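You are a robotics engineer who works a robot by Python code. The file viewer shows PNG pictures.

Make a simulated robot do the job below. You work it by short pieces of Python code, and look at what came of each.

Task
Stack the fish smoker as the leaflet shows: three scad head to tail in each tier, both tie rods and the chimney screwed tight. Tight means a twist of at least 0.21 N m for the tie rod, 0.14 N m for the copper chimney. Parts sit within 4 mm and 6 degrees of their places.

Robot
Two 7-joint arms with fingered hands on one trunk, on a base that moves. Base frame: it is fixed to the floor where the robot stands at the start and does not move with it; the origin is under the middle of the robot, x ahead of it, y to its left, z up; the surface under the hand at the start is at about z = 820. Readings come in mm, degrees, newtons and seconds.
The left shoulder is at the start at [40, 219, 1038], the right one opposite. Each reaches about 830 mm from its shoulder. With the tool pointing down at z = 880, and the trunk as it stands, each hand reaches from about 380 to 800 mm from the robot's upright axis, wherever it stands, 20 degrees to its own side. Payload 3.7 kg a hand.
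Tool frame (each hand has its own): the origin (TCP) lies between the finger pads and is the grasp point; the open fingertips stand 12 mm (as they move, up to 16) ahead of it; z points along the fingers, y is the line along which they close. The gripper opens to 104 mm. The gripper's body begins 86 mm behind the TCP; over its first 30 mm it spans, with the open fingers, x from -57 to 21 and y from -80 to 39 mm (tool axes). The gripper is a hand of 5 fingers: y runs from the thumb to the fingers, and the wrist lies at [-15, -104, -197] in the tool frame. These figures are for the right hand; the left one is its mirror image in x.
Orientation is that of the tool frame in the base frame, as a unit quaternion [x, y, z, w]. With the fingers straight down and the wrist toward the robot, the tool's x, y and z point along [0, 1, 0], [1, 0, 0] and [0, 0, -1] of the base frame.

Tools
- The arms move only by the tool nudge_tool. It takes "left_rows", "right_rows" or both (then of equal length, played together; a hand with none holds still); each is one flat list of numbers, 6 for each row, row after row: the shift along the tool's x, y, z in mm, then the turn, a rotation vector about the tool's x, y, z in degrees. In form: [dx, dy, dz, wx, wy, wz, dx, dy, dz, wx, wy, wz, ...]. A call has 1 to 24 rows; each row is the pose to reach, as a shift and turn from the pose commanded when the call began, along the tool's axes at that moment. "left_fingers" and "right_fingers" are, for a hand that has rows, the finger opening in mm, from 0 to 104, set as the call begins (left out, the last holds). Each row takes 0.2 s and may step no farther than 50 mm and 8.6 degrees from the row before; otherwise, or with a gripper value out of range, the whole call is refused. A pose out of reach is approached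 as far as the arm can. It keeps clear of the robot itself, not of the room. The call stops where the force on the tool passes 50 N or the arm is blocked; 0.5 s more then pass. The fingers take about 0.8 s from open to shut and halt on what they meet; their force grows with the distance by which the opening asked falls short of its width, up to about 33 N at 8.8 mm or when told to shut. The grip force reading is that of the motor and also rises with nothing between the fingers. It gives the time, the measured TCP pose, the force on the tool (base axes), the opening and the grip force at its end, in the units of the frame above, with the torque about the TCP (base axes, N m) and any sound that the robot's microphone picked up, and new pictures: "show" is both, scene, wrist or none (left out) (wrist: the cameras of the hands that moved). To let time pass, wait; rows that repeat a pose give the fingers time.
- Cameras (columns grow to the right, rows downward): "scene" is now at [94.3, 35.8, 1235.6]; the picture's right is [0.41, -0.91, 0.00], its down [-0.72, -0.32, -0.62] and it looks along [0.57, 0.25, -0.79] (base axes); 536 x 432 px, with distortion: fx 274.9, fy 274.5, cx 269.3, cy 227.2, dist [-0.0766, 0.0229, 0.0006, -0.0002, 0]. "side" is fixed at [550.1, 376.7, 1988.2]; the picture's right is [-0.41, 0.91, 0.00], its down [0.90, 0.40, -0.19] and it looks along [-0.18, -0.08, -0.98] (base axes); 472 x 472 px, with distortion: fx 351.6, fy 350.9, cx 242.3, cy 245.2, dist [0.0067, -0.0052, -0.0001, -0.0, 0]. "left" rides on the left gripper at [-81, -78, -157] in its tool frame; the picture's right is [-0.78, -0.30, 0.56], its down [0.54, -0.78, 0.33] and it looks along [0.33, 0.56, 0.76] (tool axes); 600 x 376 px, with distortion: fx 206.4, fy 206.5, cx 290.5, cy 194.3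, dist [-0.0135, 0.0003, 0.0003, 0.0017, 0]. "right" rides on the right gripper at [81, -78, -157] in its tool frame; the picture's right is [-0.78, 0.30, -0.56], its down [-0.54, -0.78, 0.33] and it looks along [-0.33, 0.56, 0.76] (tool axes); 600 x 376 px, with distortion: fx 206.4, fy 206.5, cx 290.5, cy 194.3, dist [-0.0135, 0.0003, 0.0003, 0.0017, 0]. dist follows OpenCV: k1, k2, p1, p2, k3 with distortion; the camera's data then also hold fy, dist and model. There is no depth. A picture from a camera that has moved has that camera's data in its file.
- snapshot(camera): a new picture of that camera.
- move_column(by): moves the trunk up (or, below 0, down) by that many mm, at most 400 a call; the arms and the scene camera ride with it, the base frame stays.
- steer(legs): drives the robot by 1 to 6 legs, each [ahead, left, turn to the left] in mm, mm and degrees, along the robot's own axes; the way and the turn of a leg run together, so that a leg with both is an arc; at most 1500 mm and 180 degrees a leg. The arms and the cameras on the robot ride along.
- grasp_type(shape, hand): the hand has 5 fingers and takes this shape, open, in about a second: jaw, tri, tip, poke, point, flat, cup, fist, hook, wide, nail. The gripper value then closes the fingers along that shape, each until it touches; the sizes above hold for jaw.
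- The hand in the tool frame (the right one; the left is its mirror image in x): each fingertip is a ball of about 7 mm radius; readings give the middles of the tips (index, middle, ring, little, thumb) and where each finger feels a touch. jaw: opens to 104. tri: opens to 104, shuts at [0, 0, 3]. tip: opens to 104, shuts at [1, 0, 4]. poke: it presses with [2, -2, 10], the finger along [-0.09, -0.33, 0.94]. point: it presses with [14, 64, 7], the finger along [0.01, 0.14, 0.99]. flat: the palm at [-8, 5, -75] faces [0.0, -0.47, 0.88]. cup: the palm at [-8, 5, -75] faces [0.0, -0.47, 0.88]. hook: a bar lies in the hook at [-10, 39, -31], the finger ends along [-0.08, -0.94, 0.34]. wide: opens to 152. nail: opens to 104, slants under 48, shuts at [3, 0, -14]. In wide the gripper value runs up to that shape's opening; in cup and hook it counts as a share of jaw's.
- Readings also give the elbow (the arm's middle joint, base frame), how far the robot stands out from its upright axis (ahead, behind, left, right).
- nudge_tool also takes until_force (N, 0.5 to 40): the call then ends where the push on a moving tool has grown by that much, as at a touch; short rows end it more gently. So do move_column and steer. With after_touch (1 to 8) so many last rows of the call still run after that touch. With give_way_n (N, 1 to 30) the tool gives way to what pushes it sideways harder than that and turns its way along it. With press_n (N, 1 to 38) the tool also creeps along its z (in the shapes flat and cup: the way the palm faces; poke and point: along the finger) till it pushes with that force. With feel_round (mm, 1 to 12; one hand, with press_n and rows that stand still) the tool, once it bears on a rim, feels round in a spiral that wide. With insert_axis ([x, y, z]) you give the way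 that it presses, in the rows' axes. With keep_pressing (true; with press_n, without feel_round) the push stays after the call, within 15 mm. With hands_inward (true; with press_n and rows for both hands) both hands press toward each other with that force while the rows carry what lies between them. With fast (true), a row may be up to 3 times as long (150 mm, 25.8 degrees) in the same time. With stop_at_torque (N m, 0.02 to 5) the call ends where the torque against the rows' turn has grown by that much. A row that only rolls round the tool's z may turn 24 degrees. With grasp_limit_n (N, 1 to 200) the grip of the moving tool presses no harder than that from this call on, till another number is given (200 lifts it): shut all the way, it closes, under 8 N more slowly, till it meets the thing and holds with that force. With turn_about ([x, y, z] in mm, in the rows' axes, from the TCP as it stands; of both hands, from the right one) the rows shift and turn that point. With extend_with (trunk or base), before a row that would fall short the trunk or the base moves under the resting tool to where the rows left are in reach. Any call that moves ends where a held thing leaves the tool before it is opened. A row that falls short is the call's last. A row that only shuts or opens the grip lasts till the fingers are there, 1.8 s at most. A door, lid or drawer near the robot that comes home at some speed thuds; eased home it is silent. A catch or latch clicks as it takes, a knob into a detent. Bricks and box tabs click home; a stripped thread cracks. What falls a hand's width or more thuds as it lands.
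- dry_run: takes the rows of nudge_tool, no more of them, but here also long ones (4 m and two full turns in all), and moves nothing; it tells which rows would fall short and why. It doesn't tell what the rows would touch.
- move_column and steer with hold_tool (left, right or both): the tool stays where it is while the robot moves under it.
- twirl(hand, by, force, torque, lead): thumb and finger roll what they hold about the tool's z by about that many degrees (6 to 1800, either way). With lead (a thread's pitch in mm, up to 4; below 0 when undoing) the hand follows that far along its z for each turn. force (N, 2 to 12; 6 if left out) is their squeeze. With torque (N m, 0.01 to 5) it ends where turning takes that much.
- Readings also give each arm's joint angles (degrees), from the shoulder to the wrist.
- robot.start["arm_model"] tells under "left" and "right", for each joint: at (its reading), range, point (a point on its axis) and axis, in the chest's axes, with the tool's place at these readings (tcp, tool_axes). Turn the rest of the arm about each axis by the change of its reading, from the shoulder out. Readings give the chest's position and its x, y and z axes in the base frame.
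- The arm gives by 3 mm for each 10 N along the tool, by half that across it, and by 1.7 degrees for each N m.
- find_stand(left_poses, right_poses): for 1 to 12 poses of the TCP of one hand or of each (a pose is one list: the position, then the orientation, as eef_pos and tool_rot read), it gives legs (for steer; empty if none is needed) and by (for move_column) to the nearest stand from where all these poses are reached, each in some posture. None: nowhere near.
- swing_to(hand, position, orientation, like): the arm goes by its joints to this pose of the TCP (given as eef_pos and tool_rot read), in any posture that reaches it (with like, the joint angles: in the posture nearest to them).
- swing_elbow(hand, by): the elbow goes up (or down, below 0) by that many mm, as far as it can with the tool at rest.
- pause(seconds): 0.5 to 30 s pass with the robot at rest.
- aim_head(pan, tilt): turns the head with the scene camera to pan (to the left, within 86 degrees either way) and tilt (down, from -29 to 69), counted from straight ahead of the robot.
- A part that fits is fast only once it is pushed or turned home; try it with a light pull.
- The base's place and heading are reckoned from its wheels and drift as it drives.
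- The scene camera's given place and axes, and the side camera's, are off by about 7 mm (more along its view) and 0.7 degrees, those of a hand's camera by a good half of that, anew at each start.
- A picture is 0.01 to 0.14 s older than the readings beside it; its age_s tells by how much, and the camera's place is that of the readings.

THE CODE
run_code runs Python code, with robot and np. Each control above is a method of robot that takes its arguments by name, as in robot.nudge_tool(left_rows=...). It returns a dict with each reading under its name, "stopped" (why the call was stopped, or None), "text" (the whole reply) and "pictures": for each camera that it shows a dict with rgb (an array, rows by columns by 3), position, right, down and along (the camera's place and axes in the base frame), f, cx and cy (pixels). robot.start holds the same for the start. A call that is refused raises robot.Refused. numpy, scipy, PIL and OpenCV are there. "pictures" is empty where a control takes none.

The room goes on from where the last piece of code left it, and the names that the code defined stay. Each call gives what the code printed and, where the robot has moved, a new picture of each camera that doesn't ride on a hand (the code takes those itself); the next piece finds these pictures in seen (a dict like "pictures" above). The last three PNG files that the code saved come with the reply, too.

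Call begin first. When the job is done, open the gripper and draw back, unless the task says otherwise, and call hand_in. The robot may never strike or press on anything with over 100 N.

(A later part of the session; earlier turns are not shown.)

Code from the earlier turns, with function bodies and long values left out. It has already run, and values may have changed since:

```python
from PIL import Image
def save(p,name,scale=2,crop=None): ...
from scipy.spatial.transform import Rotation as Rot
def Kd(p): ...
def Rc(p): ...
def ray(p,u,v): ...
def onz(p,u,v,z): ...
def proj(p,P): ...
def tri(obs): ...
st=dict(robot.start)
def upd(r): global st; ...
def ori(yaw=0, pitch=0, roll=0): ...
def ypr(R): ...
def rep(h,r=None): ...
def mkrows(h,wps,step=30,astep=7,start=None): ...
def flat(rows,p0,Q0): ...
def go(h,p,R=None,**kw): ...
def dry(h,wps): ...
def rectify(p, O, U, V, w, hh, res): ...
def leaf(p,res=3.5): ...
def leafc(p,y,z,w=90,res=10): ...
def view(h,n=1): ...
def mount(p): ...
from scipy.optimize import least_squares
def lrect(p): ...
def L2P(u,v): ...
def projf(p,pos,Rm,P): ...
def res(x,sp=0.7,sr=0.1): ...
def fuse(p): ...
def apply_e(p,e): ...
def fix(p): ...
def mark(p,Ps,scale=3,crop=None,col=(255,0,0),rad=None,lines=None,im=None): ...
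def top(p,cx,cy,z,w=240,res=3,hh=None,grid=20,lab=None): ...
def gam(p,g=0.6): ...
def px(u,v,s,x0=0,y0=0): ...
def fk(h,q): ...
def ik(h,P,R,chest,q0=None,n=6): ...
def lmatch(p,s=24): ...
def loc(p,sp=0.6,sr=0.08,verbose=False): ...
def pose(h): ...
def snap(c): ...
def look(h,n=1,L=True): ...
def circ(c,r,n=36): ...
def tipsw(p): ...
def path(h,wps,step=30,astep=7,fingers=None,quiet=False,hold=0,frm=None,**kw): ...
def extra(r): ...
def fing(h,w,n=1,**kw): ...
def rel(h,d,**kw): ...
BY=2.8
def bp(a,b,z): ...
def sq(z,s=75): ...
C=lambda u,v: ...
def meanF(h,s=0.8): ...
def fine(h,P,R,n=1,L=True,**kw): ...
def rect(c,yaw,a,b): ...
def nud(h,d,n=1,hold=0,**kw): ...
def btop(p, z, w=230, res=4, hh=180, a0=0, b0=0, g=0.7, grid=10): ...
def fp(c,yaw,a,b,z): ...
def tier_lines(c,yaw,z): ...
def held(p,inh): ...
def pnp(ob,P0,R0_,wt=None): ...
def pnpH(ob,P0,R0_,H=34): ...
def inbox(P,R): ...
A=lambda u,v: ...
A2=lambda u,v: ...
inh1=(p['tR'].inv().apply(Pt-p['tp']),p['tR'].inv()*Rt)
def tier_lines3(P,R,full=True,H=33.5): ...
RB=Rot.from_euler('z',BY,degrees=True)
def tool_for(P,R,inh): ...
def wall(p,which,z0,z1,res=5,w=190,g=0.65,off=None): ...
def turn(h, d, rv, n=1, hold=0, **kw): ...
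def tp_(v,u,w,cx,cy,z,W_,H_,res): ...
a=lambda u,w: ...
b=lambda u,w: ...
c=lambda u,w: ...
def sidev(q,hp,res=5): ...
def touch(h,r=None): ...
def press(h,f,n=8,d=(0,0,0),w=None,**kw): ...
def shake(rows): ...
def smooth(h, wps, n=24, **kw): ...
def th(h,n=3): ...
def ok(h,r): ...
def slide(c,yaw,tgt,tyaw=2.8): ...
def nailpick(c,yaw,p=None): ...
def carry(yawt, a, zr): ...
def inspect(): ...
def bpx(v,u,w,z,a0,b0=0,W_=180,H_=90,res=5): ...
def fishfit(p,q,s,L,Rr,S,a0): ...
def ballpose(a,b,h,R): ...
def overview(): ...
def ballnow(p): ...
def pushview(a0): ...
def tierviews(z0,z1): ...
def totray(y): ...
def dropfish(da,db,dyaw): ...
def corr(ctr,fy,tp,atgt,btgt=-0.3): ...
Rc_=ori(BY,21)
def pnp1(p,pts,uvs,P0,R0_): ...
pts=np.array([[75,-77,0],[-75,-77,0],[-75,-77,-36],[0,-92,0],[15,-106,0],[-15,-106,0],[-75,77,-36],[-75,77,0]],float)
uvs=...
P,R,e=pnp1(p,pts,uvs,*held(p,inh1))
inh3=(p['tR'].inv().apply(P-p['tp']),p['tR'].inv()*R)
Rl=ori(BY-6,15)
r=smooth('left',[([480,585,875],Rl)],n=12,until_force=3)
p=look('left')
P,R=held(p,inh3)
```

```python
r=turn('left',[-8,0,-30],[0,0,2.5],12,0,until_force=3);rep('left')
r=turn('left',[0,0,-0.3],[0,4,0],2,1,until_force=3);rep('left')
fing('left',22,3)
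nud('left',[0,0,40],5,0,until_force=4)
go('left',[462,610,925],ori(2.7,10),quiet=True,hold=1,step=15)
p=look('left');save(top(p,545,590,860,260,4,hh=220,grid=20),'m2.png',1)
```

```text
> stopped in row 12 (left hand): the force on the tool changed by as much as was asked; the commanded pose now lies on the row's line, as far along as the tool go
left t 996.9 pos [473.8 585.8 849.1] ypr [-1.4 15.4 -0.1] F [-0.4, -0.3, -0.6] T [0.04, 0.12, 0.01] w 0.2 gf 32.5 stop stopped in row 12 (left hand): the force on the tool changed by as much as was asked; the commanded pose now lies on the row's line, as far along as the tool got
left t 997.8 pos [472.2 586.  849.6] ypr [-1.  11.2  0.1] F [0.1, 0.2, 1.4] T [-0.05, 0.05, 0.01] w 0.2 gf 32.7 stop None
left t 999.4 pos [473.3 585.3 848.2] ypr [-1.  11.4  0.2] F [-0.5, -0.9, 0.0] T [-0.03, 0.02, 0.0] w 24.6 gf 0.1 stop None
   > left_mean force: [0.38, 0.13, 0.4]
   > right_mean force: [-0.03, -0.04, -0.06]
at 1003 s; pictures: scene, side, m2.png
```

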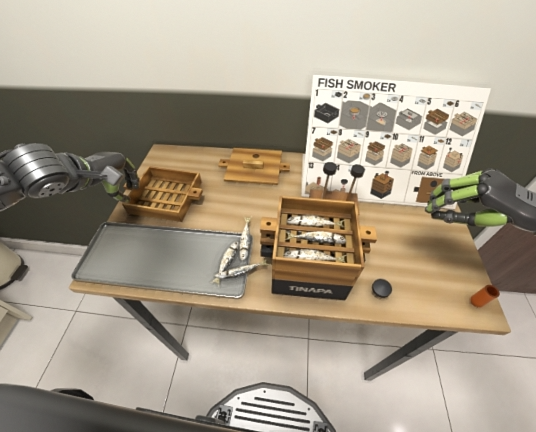

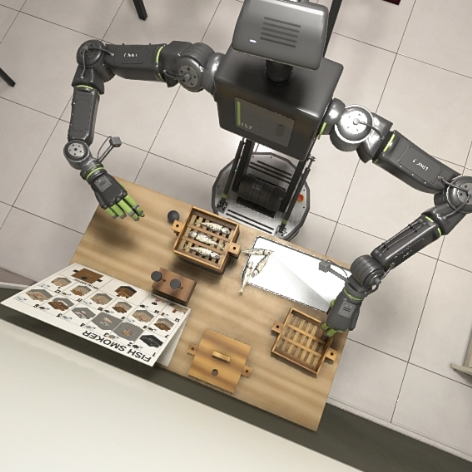

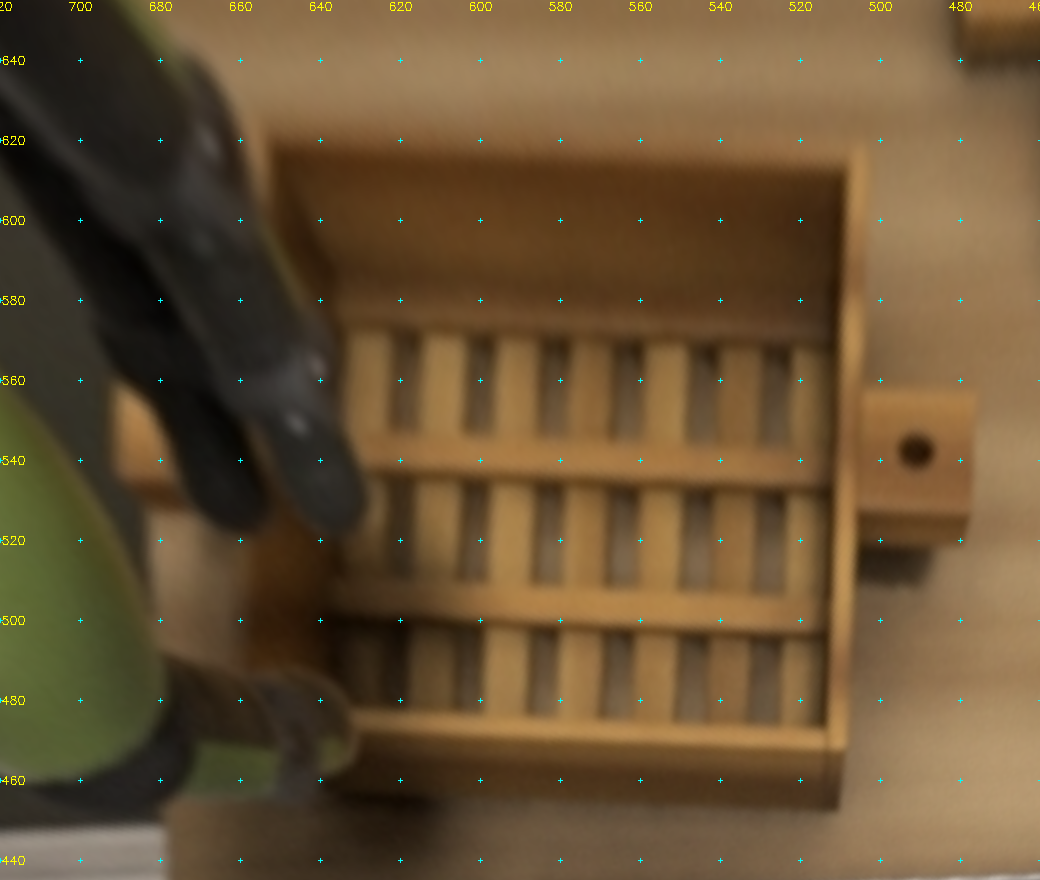

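```python
T3=(545.7,582.7);Y3=-2.2
Rg=ori(Y3,10)
go('left',fp(T3,Y3,-72.5,0,882),Rg,frm=p,quiet=True,hold=1,step=15)
p=fine('left',fp(T3,Y3,-72.5,0,878),Rg)
r=go('left',fp(T3,Y3,-72.5,-0.5,852),Rg,frm=p,step=5,until_force=3)
if not r['stopped']:
    r=fing('left',0,3,grasp_limit_n=200)
    r=turn('left',[-2,0,12],Rot.from_euler('z',Y3,degrees=True).apply([0,-5,0]),4,1);print(r.get('left_touch'),st['left_wrist_force'],st['left_wrist_torque'],st['left_gripper_width'])
    r=turn('left',[-2,0,18],Rot.from_euler('z',Y3,degrees=True).apply([0,-6,0]),5,2);print(r.get('left_touch'),st['left_wrist_force'],st['left_wrist_torque'],st['left_gripper_width'])
    ims=[]
    for i in range(3):
        p=look('left');P,R=held(p,inh1)
        ims.append(mark(p,[],scale=3,crop=(220,80,420,300),lines=tier_lines3(P,R,H=36)))
        if i==0: shake([[10,0,0,0,0,0],[-10,0,0,0,0,3],[0,10,-5,0,0,-3],[0,0,0,0,0,0]]*2)
        if i==1: th('left',6)
    Image.fromarray(np.hstack(ims)).save('m1.png')
```

```text
at [473.3 586.  876.7] [-2.4  9.9 -0.3]
left t 1007.6 pos [473.8 585.3 851.1] ypr [-1.9 10.2  0.5] F [0.7, -1.5, 0.5] T [0.02, -0.01, -0.01] w 23.8 gf 0.0 stop None
left t 1009.4 pos [473.9 585.5 851. ] ypr [-1.8 10.1  0.2] F [0.1, -0.1, 0.5] T [-0.01, 0.01, 0.04] w 0.1 gf 32.8 stop None
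   > left_mean force: [-0.19, 0.12, 0.19]
   > left_touch: [[-7.8, 2.8, 2.8], [8.4, 2.1, 1.5], -, -, [0.2, -2.7, 3.2]]
   > right_mean force: [0.04, -0.07, 0.01]
[[-8.3, 2.2, 2.5], [8.6, 3.6, 2.9], None, None, [2.4, -2.3, 2.5]] [-0.2, -0.2, -1.9] [-0.01, 0.02, -0.02] 0.1
[[-8.1, 3.0, 2.9], [9.1, 3.6, 2.8], None, None, [1.7, -1.8, 3.3]] [0.3, 0.3, -1.9] [0.0, 0.14, 0.01] 0.1
1015.6 [470.3 585.9 882. ] 0.1 32.8 [[-7.9, 3.1, 2.8], [9.1, 4.1, 2.5], None, None, [0.8, -2.0, 3.0]] None
1019.2 [[-8.1, 3.0, 2.7], [8.8, 3.9, 2.2], [0.4, -1.9, 3.0]] 0.1 32.8 [[-8.2, 7.0, 3.7], [-0.2, -6.9, 2.9]]
at 1020 s; pictures: scene, side, m1.png
```

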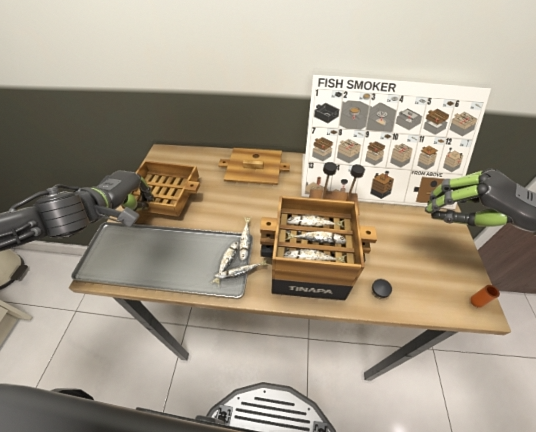

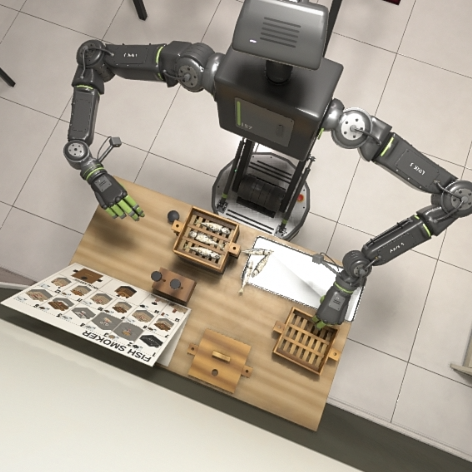

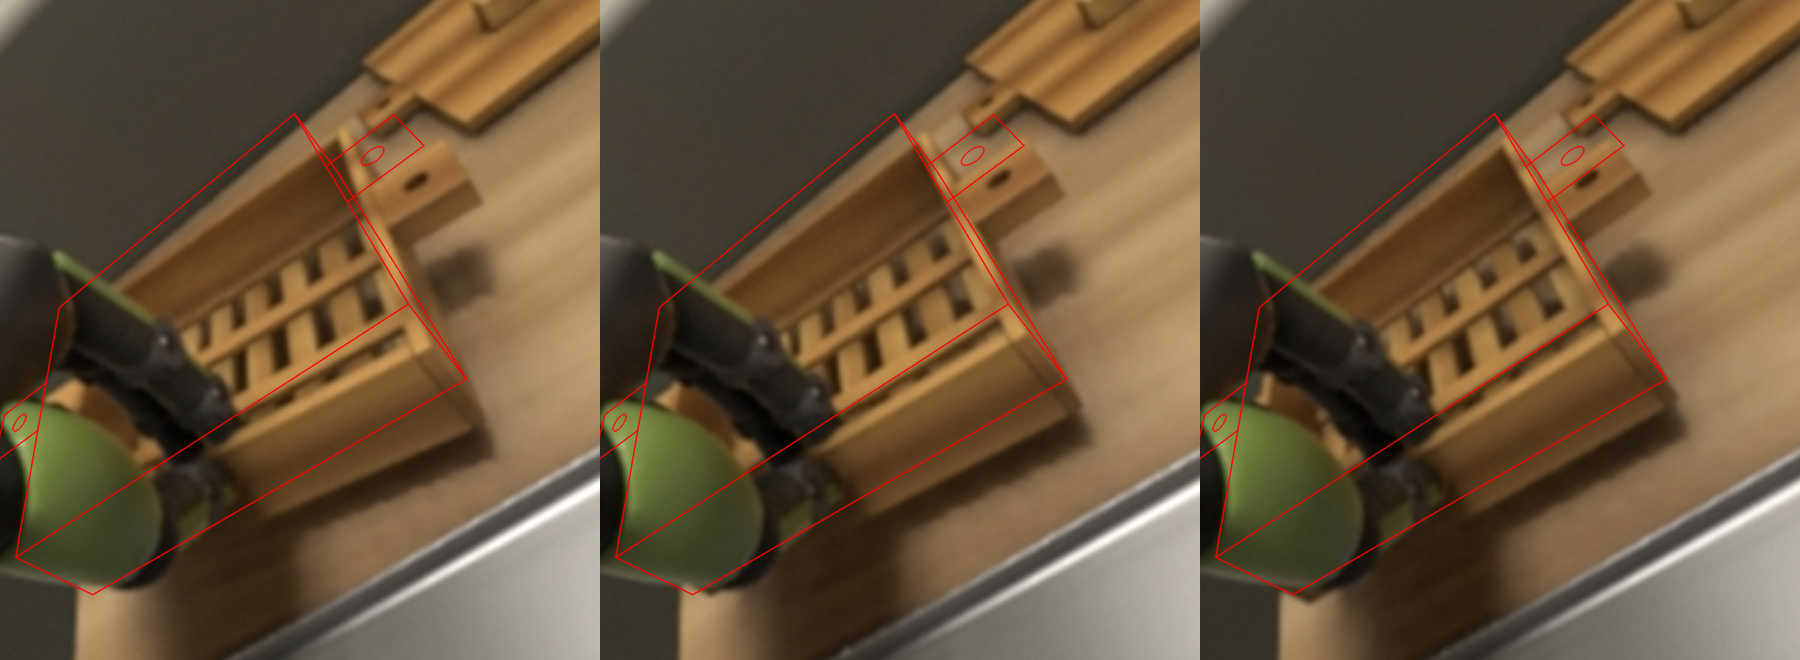

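```python
Rc_=ori(BY+2,24)
r=smooth('left',[([440,560,1036],Rc_)],n=16);print(r.get('left_touch'))
r=smooth('left',[([385,305,1036],Rc_),([355,255,1036],Rc_)],n=24);print(r.get('left_touch'))
if ok('left',r):
    r=smooth('left',[(bp(-72.5,0,1028),Rc_)],n=14);print(r.get('left_touch'))
p=look('left');q=look('right')
P,R=held(p,inh1);print(inbox(P,R))
Image.fromarray(np.vstack([wall(q,'right',930,1060,res=5,w=190),wall(p,'front',930,1060,res=5,w=190)])).save('m2.png')
Image.fromarray(mark(p,[],scale=5,crop=(220,80,420,300),lines=tier_lines3(P,R,H=36))).save('m1.png')
```

```text
left t 1023.2 pos [ 440.8  559.4 1035.8] ypr [ 4.5 24.   0. ] F [-0.2, 0.8, -1.5] T [0.0, 0.1, -0.02] w 0.1 gf 32.2 stop None
   > left_touch: [[-7.4, 2.7, 2.7], [9.2, 2.7, 1.4], -, -, [-0.5, -2.7, 4.5]]
[[-7.4, 2.7, 2.7], [9.2, 2.7, 1.4], None, None, [-0.5, -2.7, 4.5]]
left t 1025.8 pos [ 416.4  434.5 1034.9] ypr [ 5.  23.9  0.1] F [0.6, -0.9, -1.5] T [-0.04, 0.12, 0.01] w 0.1 gf 33.2 stop None
   > left_touch: [[-7.6, 3.1, 3.1], [9.1, 3.3, 2.1], -, -, [-0.2, -4.0, 4.4]]
   > left hand out of reach, approached as far as the arm can: row 11 (row 11: joint 4 at its end (1 is at the shoulder); short by 16.0 mm and 0.0 degrees)
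[[-7.6, 3.1, 3.1], [9.1, 3.3, 2.1], None, None, [-0.2, -4.0, 4.4]]
left t 1026.7 pos [ 413.5  423.2 1035.4] ypr [ 5.  23.9  0.1] F [0.2, -0.5, -0.9] T [-0.01, 0.09, -0.01] w 0.1 gf 33.1 stop None
   > left_touch: [[-8.4, 1.8, 3.0], [9.0, 3.6, 2.3], -, -, [-0.5, -3.3, 4.2]]
   > left hand out of reach, approached as far as the arm can: row 2 (row 2: joint 4 at its end (1 is at the shoulder); short by 8.0 mm and 0.0 degrees)
[[-8.4, 1.8, 3.0], [9.0, 3.6, 2.3], None, None, [-0.5, -3.3, 4.2]]
(array([ 107.7,  241.8, 1051.1]), array([ 2.3, -3.8, -0.7]))
at 1028 s; pictures: scene, side, m2.png, m1.png
```

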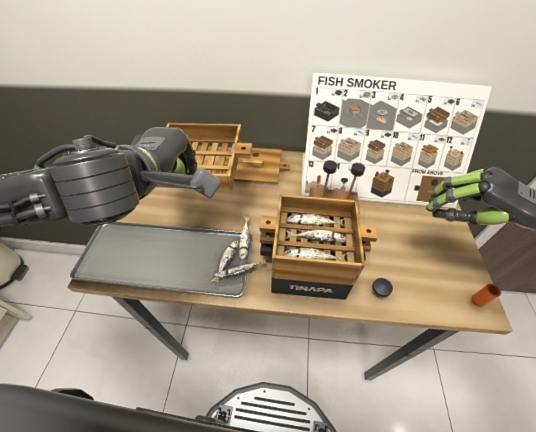

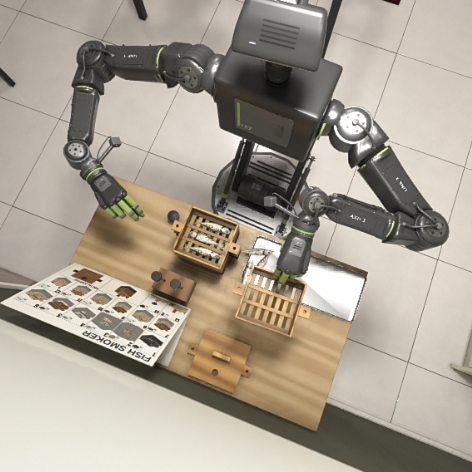

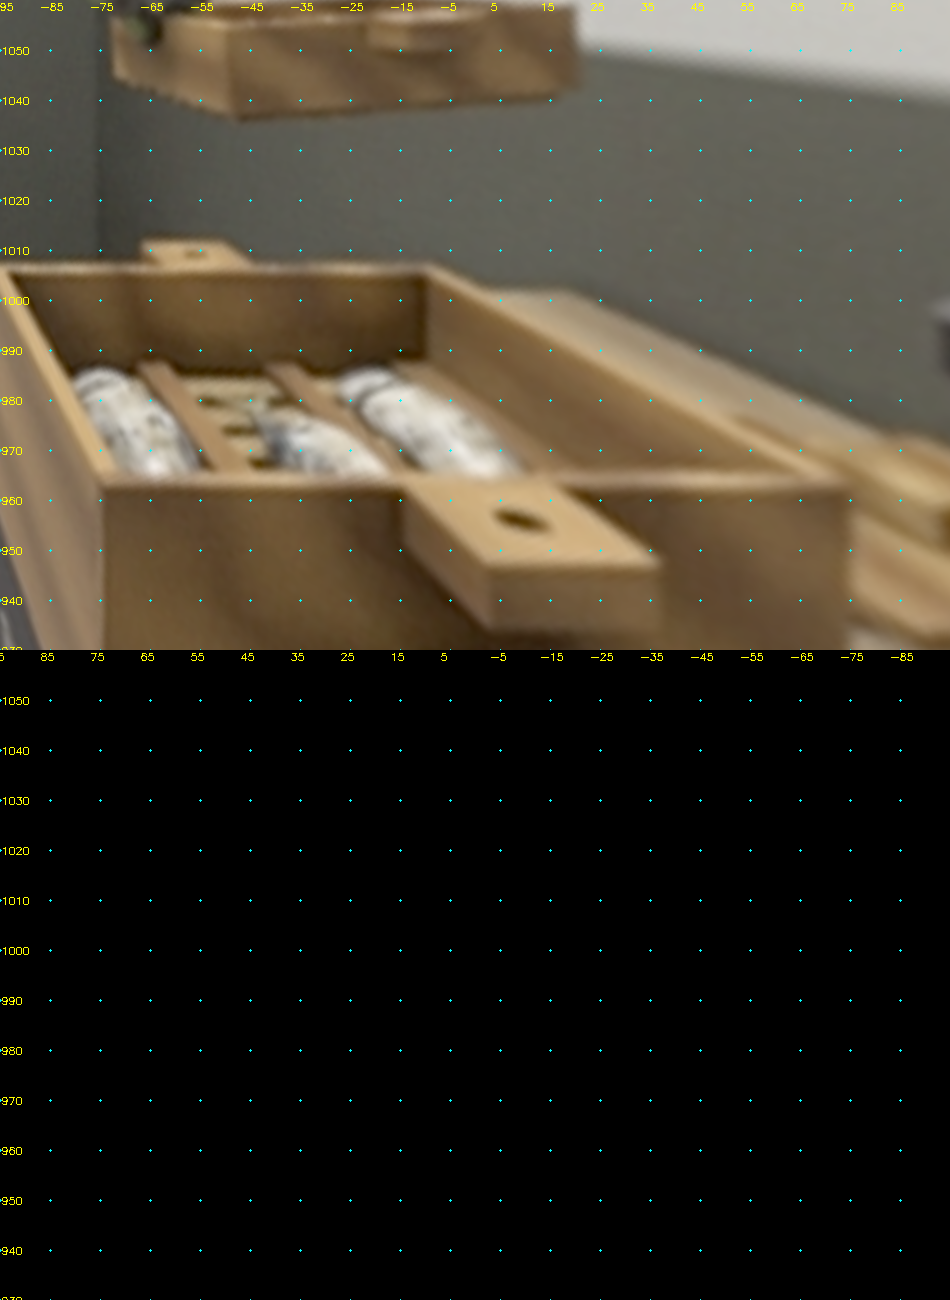

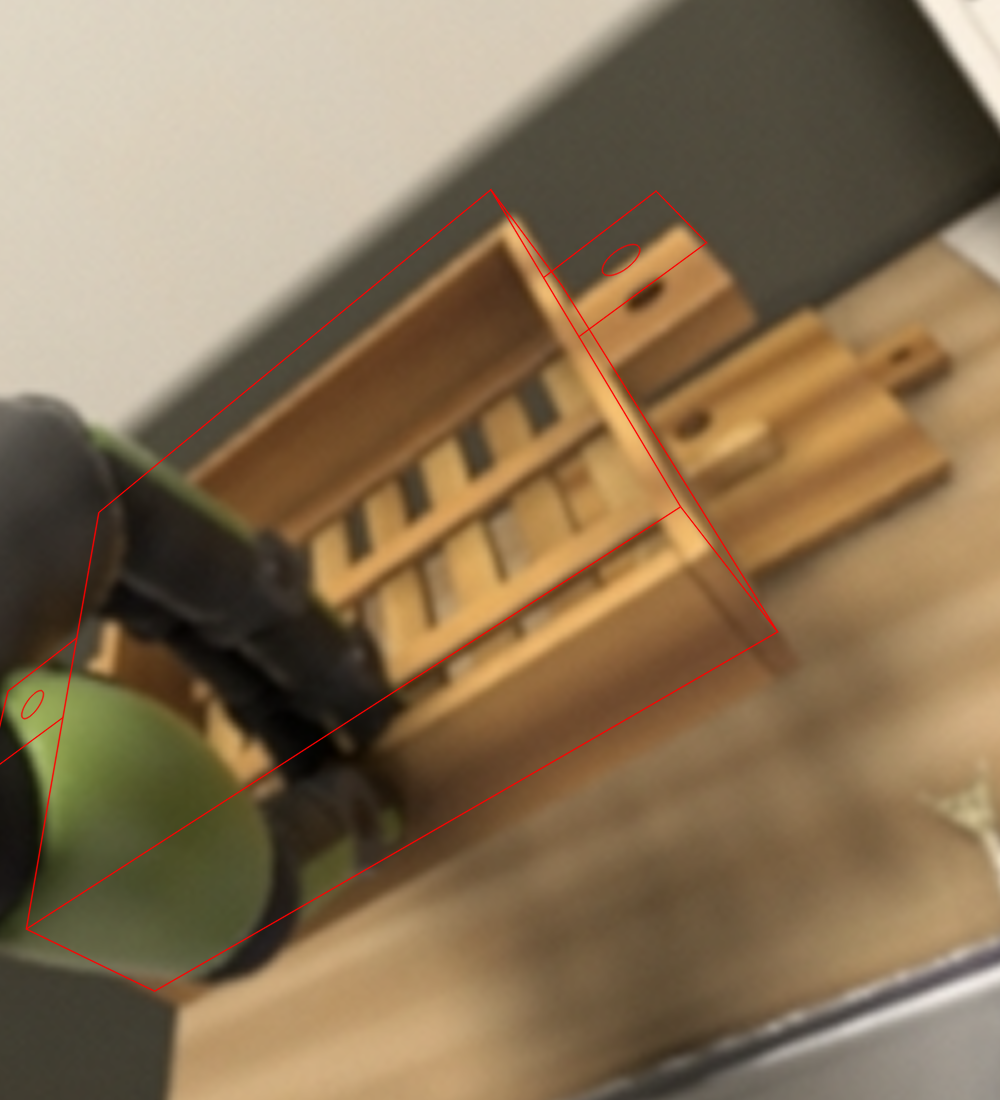

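```python
Rc_=ori(BY+3,22)
wps=[([440,400,1036],Rc_),([425,310,1036],Rc_),([370,235,1036],Rc_),(bp(-72.5,0,1028),Rc_)]
r=dry('left',wps)
if 'short' not in r['text'] or 'no row' in r['text'].lower():
    r=smooth('left',wps,n=24);print(r.get('left_touch'))
    p=look('left');q=look('right')
    P,R=held(p,inh1);print(inbox(P,R))
    Image.fromarray(np.vstack([wall(q,'right',930,1060,res=5,w=190),wall(p,'front',930,1060,res=5,w=190)])).save('m2.png')
    Image.fromarray(mark(p,[],scale=5,crop=(220,80,420,300),lines=tier_lines3(P,R,H=36))).save('m1.png')
```

```text
every row is in reach
left fingertips at the last pose, as now bent (base frame): [[325.0, 170.0, 1026.0], [323.0, 187.0, 1027.0], [286.0, 199.0, 1088.0], [281.0, 210.0, 1091.0], [311.0, 176.0, 1023.0]]
left t 1033.3 pos [ 316.2  182.9 1027.1] ypr [ 5.8 21.8  0.3] F [0.4, 0.2, -2.0] T [-0.01, 0.09, -0.02] w 0.1 gf 33.1 stop None
   > left_touch: [[-8.1, 1.5, 3.4], [8.9, 1.8, 1.8], -, -, [0.1, -3.5, 4.3]]
[[-8.1, 1.5, 3.4], [8.9, 1.8, 1.8], None, None, [0.1, -3.5, 4.3]]
(array([  -1. ,    7.1, 1040. ]), array([ 3.1, -1.8, -0.5]))
at 1034 s; pictures: scene, side, m2.png, m1.png
```

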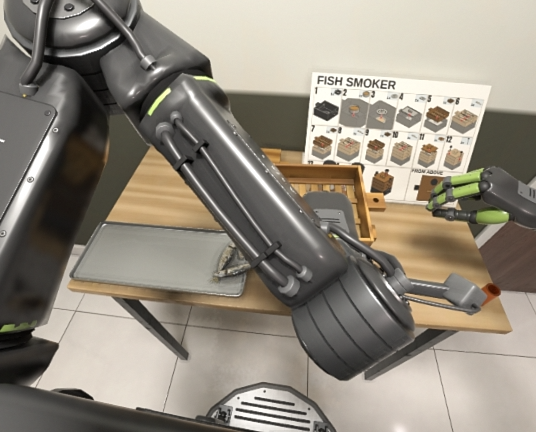

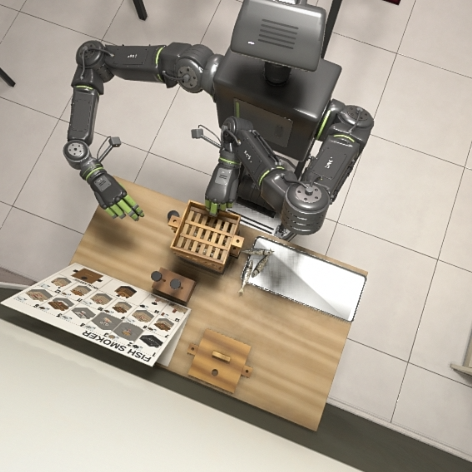

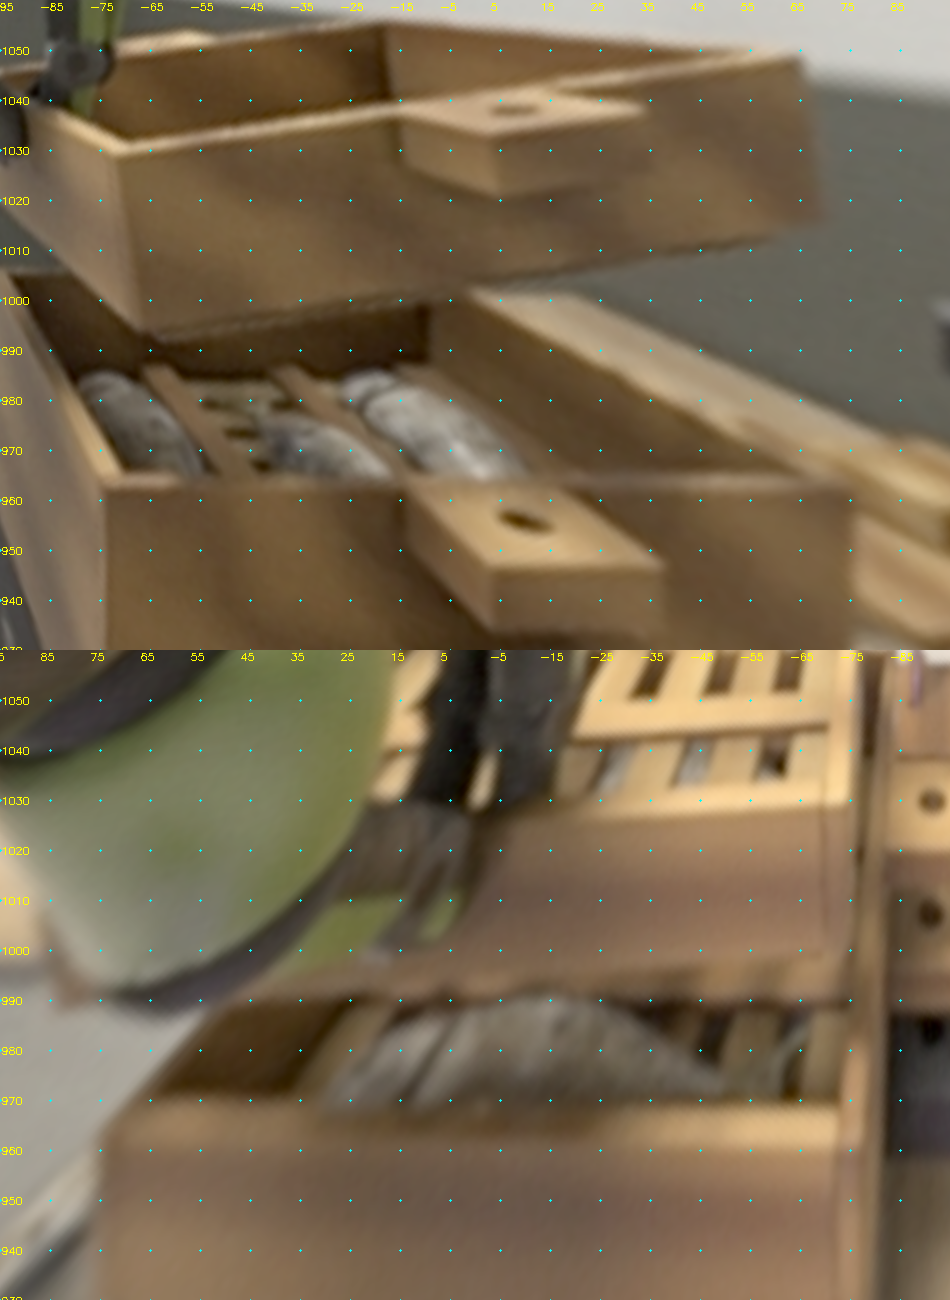

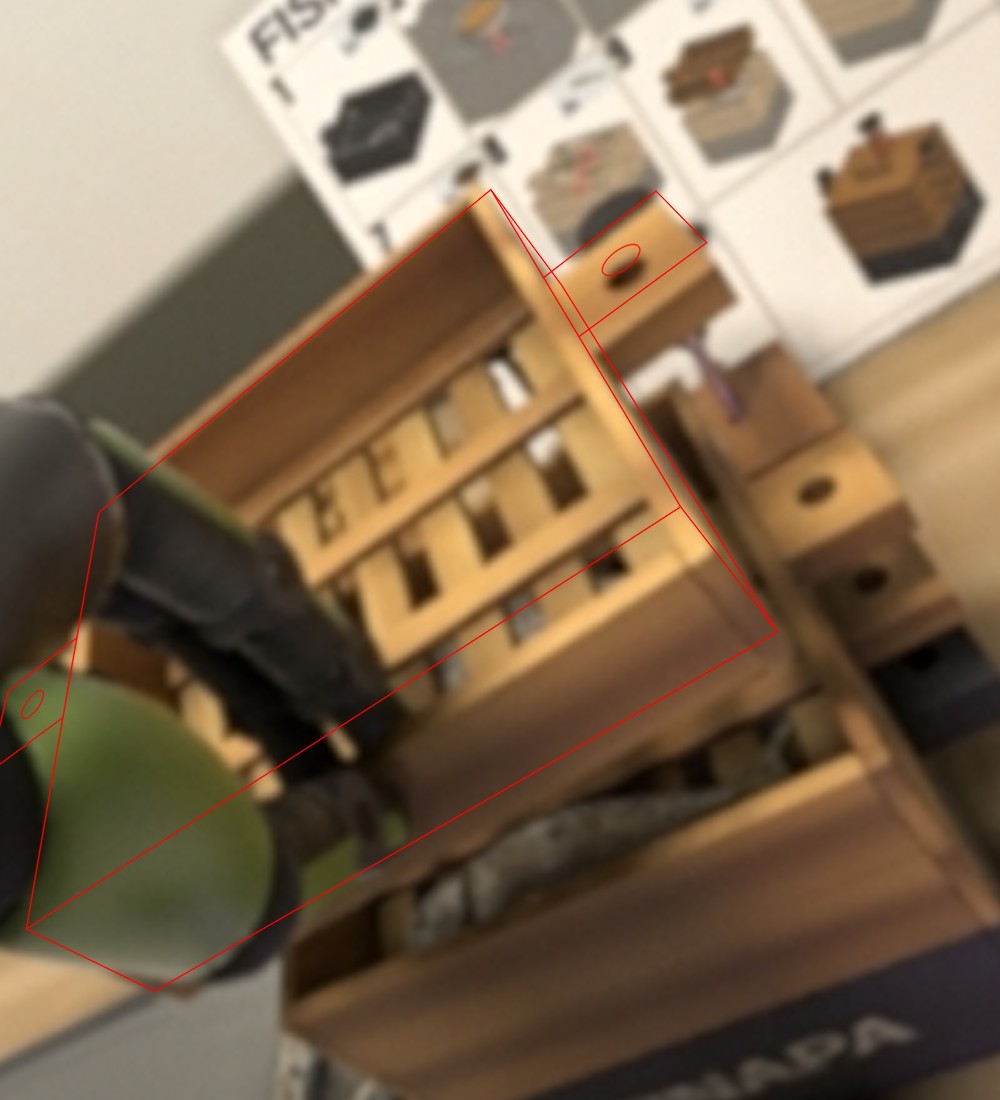

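```python
def pnpN(obs,P0,R0_):
    def f(x):
        R=Rot.from_rotvec(x[3:],degrees=True)*R0_
        return np.concatenate([(proj(c,P0+x[:3]+R.apply(np.array(pt,float)))-np.array(uv)).ravel() for c,pt,uv in obs])
    o=least_squares(f,np.zeros(6));x=o.x
    return P0+x[:3],Rot.from_rotvec(x[3:],degrees=True)*R0_,np.abs(o.fun).max()
wr=lambda u,v,z1=1060,res=5: proj(q,bp(-95+u/res,-77,z1-v/res))[0]
obs=[(q,[[-75,-77,0],[75,-77,0],[-75,-77,-36],[75,-77,-36],[0,-92,0],[70,72,0]],[wr(118,155),wr(803,56),wr(140,332),wr(828,220),wr(516,110),wr(384,24)]),
     (p,[[75,-77,0],[-75,-77,0],[-75,-77,-36],[0,-92,0],[15,-106,0],[-15,-106,0]],[px(u,v,5,220,80) for u,v in [(482,186),(712,553),(790,658),(626,274),(662,197),(710,262)]])]
P,R,e=pnpN(obs,*held(p,inh1));print(inbox(P,R),e)
inh3=(p['tR'].inv().apply(P-p['tp']),p['tR'].inv()*R)
Pt,Rt=tool_for(bp(-0.3,0,961.5+36+8),RB,inh3);print(Pt,ypr(Rt))
if e<2.5:
    r=go('left',Pt,Rt,frm=p,step=6,astep=2,until_force=3,hold=1);print(r.get('left_touch'))
    p,q=tierviews(936,1016)
```

```text
(array([  -1.8,    7.9, 1036.8]), array([ 3.4, -7.6, -0.6])) 1.4072053180627506
[ 317.2  179.3 1005.6] [ 2.4 14.2  0.8]
left t 1035.8 pos [ 318.5  178.6 1007. ] ypr [ 2.4 14.2  0.6] F [0.3, 0.5, -1.6] T [-0.03, 0.11, 0.03] w 0.1 gf 32.9 stop None
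   > left_touch: [[-8.8, 2.0, 2.6], [8.3, 2.2, 2.4], -, -, [0.0, -4.9, 4.3]]
[[-8.8, 2.0, 2.6], [8.3, 2.2, 2.4], None, None, [0.0, -4.9, 4.3]]
(array([   0.9,   -1.7, 1009.4]), array([-0.3,  5.9, -0.2])) [ -73.2   -1.6 1006.5]
at 1037 s; pictures: scene, side, m2.png
```

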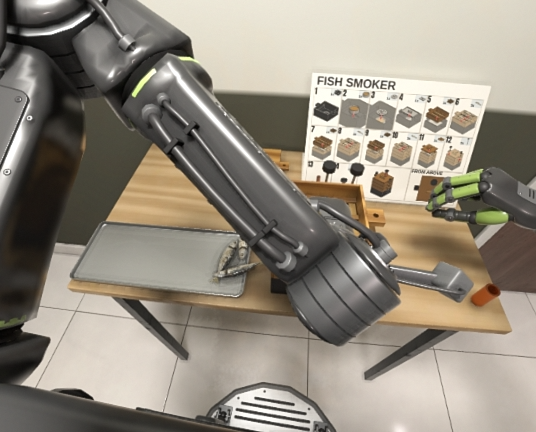

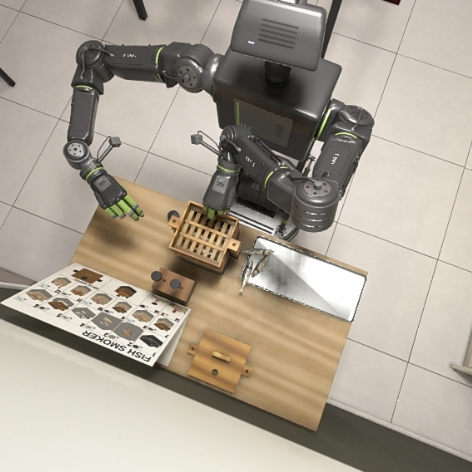

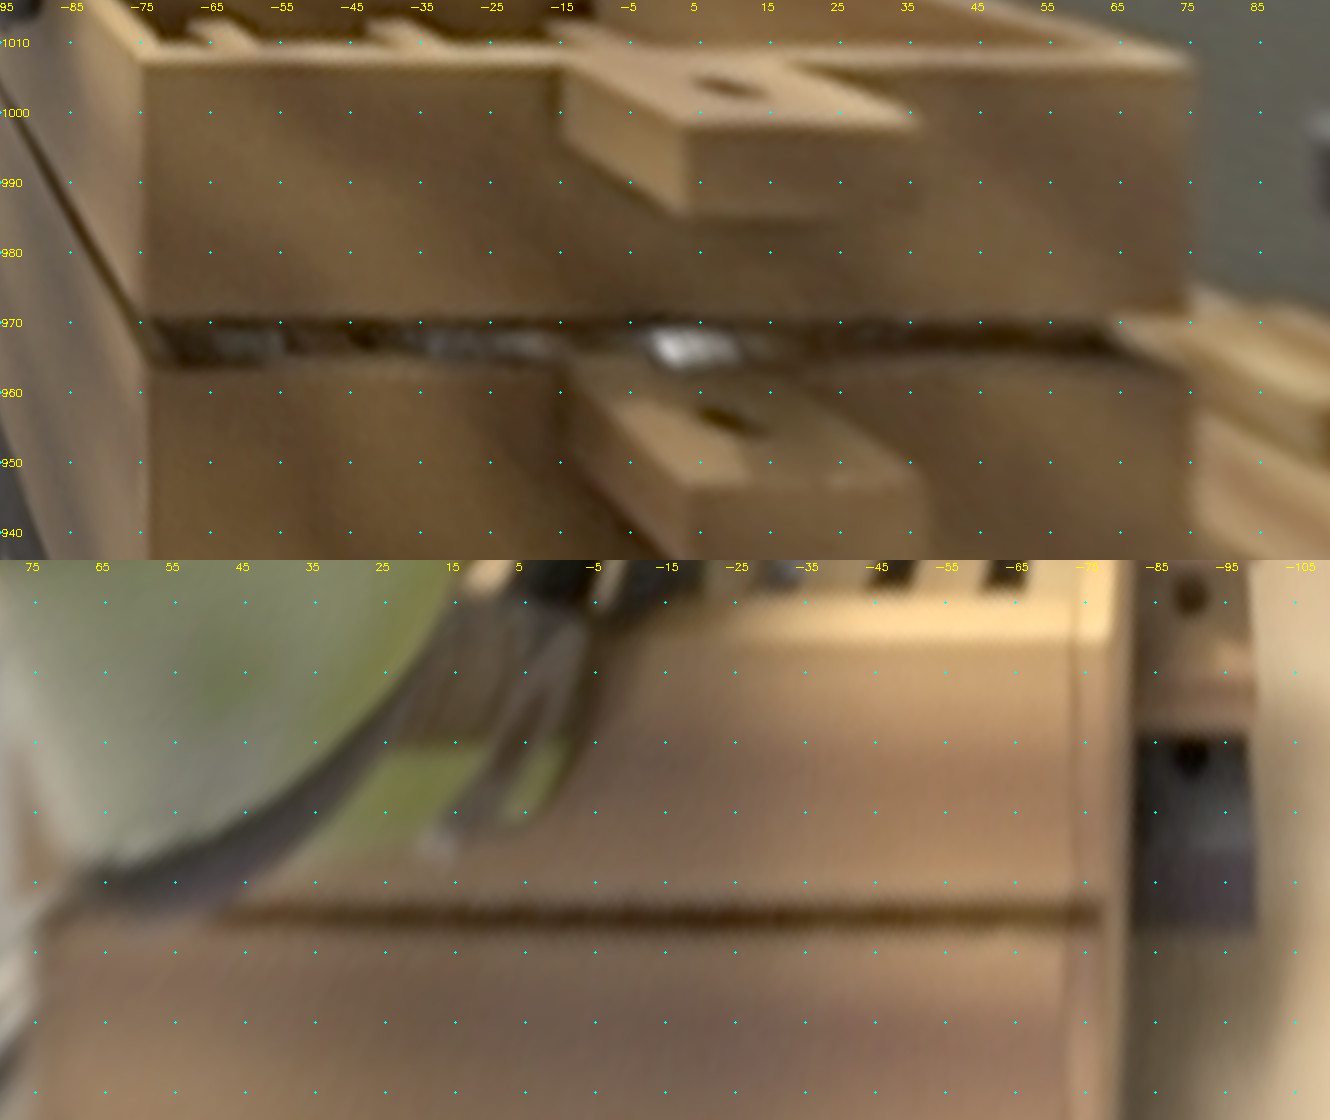

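```python
r=nud('left',RB.apply([0.4,0.6,0]),1,0)
r=nud('left',[0,0,-12],9,0,until_force=3);rep('left');print(r.get('left_touch'))
p,q=tierviews(936,1016)
```

```text
> stopped in row 8 (left hand): the force on the tool changed by as much as was asked; the commanded pose now lies on the row's line, as far along as the tool got
left t 1039.6 pos [318.  179.3 998.3] ypr [ 2.4 14.2  0.6] F [0.0, 0.0, -0.5] T [0.0, 0.12, 0.01] w 0.1 gf 32.6 stop stopped in row 8 (left hand): the force on the tool changed by as much as was asked; the commanded pose now lies on the row's line, as far along as the tool got
[[-7.6, 2.1, 3.8], [9.5, 1.9, 1.8], None, None, [-0.3, -3.5, 4.2]]
(array([   2. ,   -1.4, 1001.6]), array([-0.3,  5.8, -0.2])) [-72.1  -1.4 998.6]
at 1041 s; pictures: scene, side, m2.png
```

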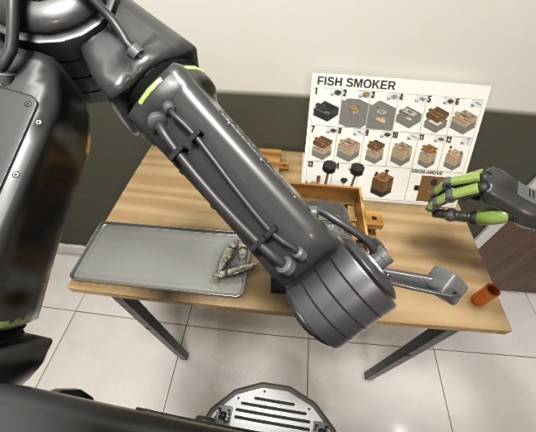

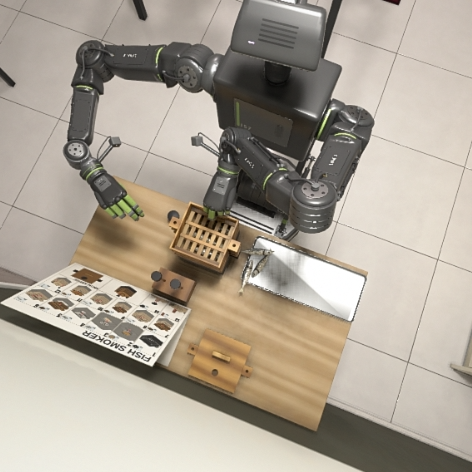

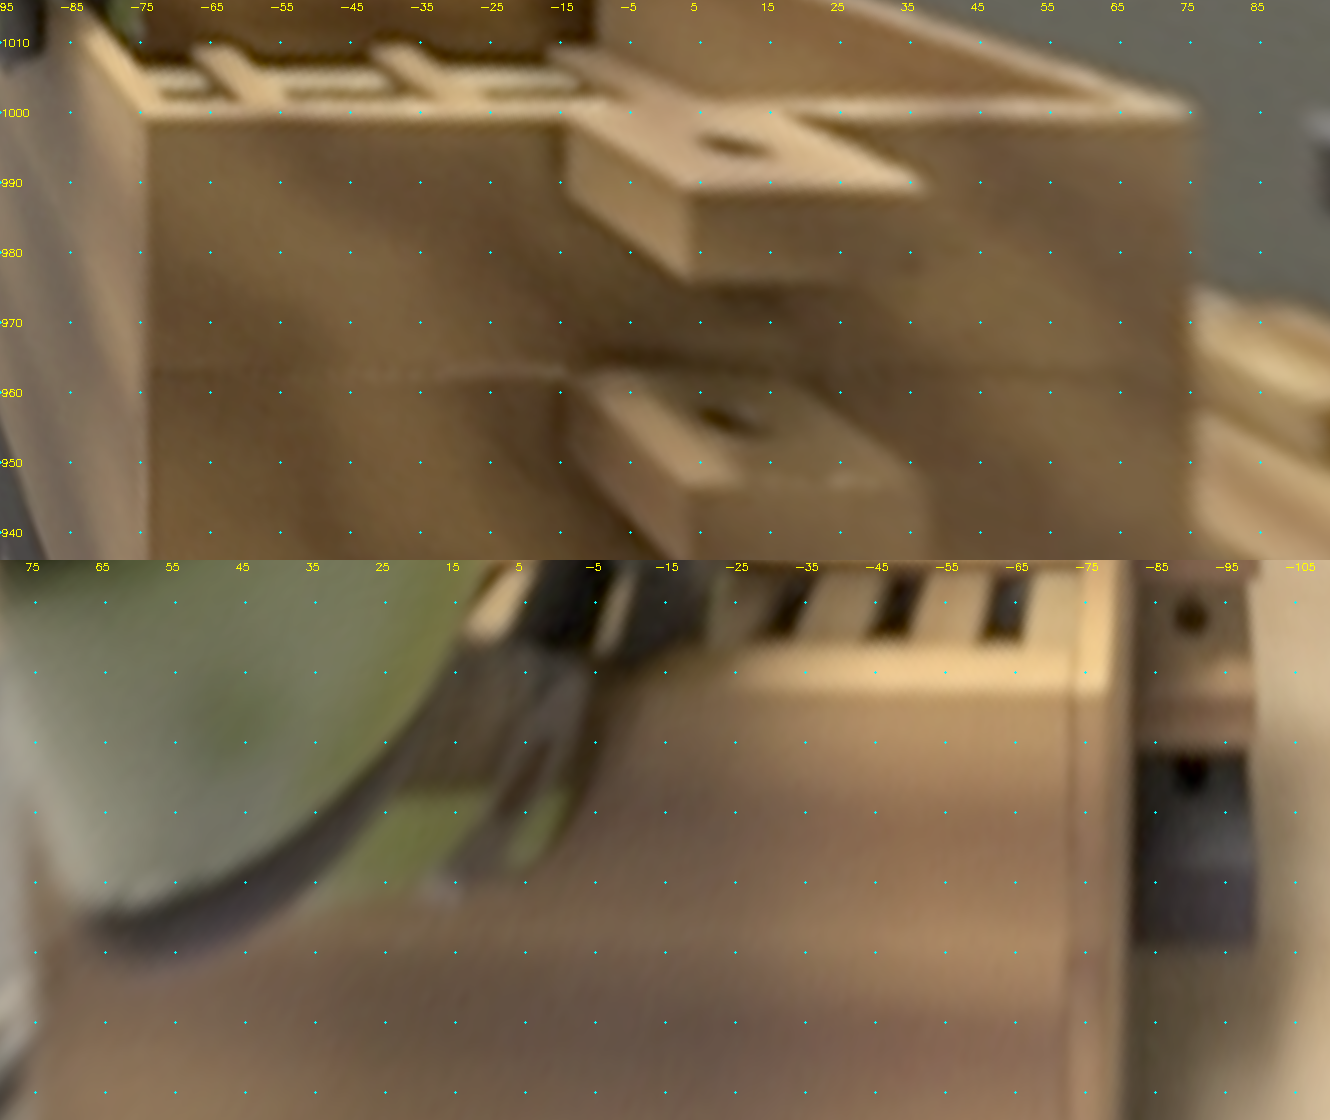

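```python
fing('left',20,3)
r=nud('left',[0,0,40],5,0,until_force=4)
ZR=997.5;FL=ZR-33.5
smooth('left',[(bp(20,45,ZR+52),ori(2.8,0))],n=12)
go('right',[400,20,1082],ori(55,15),quiet=True,hold=1)
p=look('left');q=look('right')
save(np.vstack([btop(p,ZR,w=240,res=4,hh=170),btop(q,ZR,w=240,res=4,hh=170)]),'m1.png',1)
p=totray(420)
```

```text
left t 1042.1 pos [318.  179.3 998.2] ypr [ 2.3 14.5  0.5] F [-0.6, -0.3, 0.2] T [-0.01, -0.02, 0.01] w 20.7 gf 0.2 stop None
   > left_mean force: [0.07, 0.16, 0.39]
   > right_mean force: [-0.02, 0.07, -0.02]
left t 1046.9 pos [ 407.7  229.4 1048.6] ypr [ 2.6 -0.2  0.2] F [0.1, -0.1, 0.1] T [0.04, 0.04, -0.04] w 20.7 gf 0.1 stop None
left t 1054.4 pos [399.2 418.6 899.4] ypr [-86.7  -0.1  -0.1] F [0.8, 1.2, -1.1] T [0.01, -0.01, 0.03] w 20.7 gf 0.0 stop None
at 1055 s; pictures: scene, side, m1.png, m2.png
```

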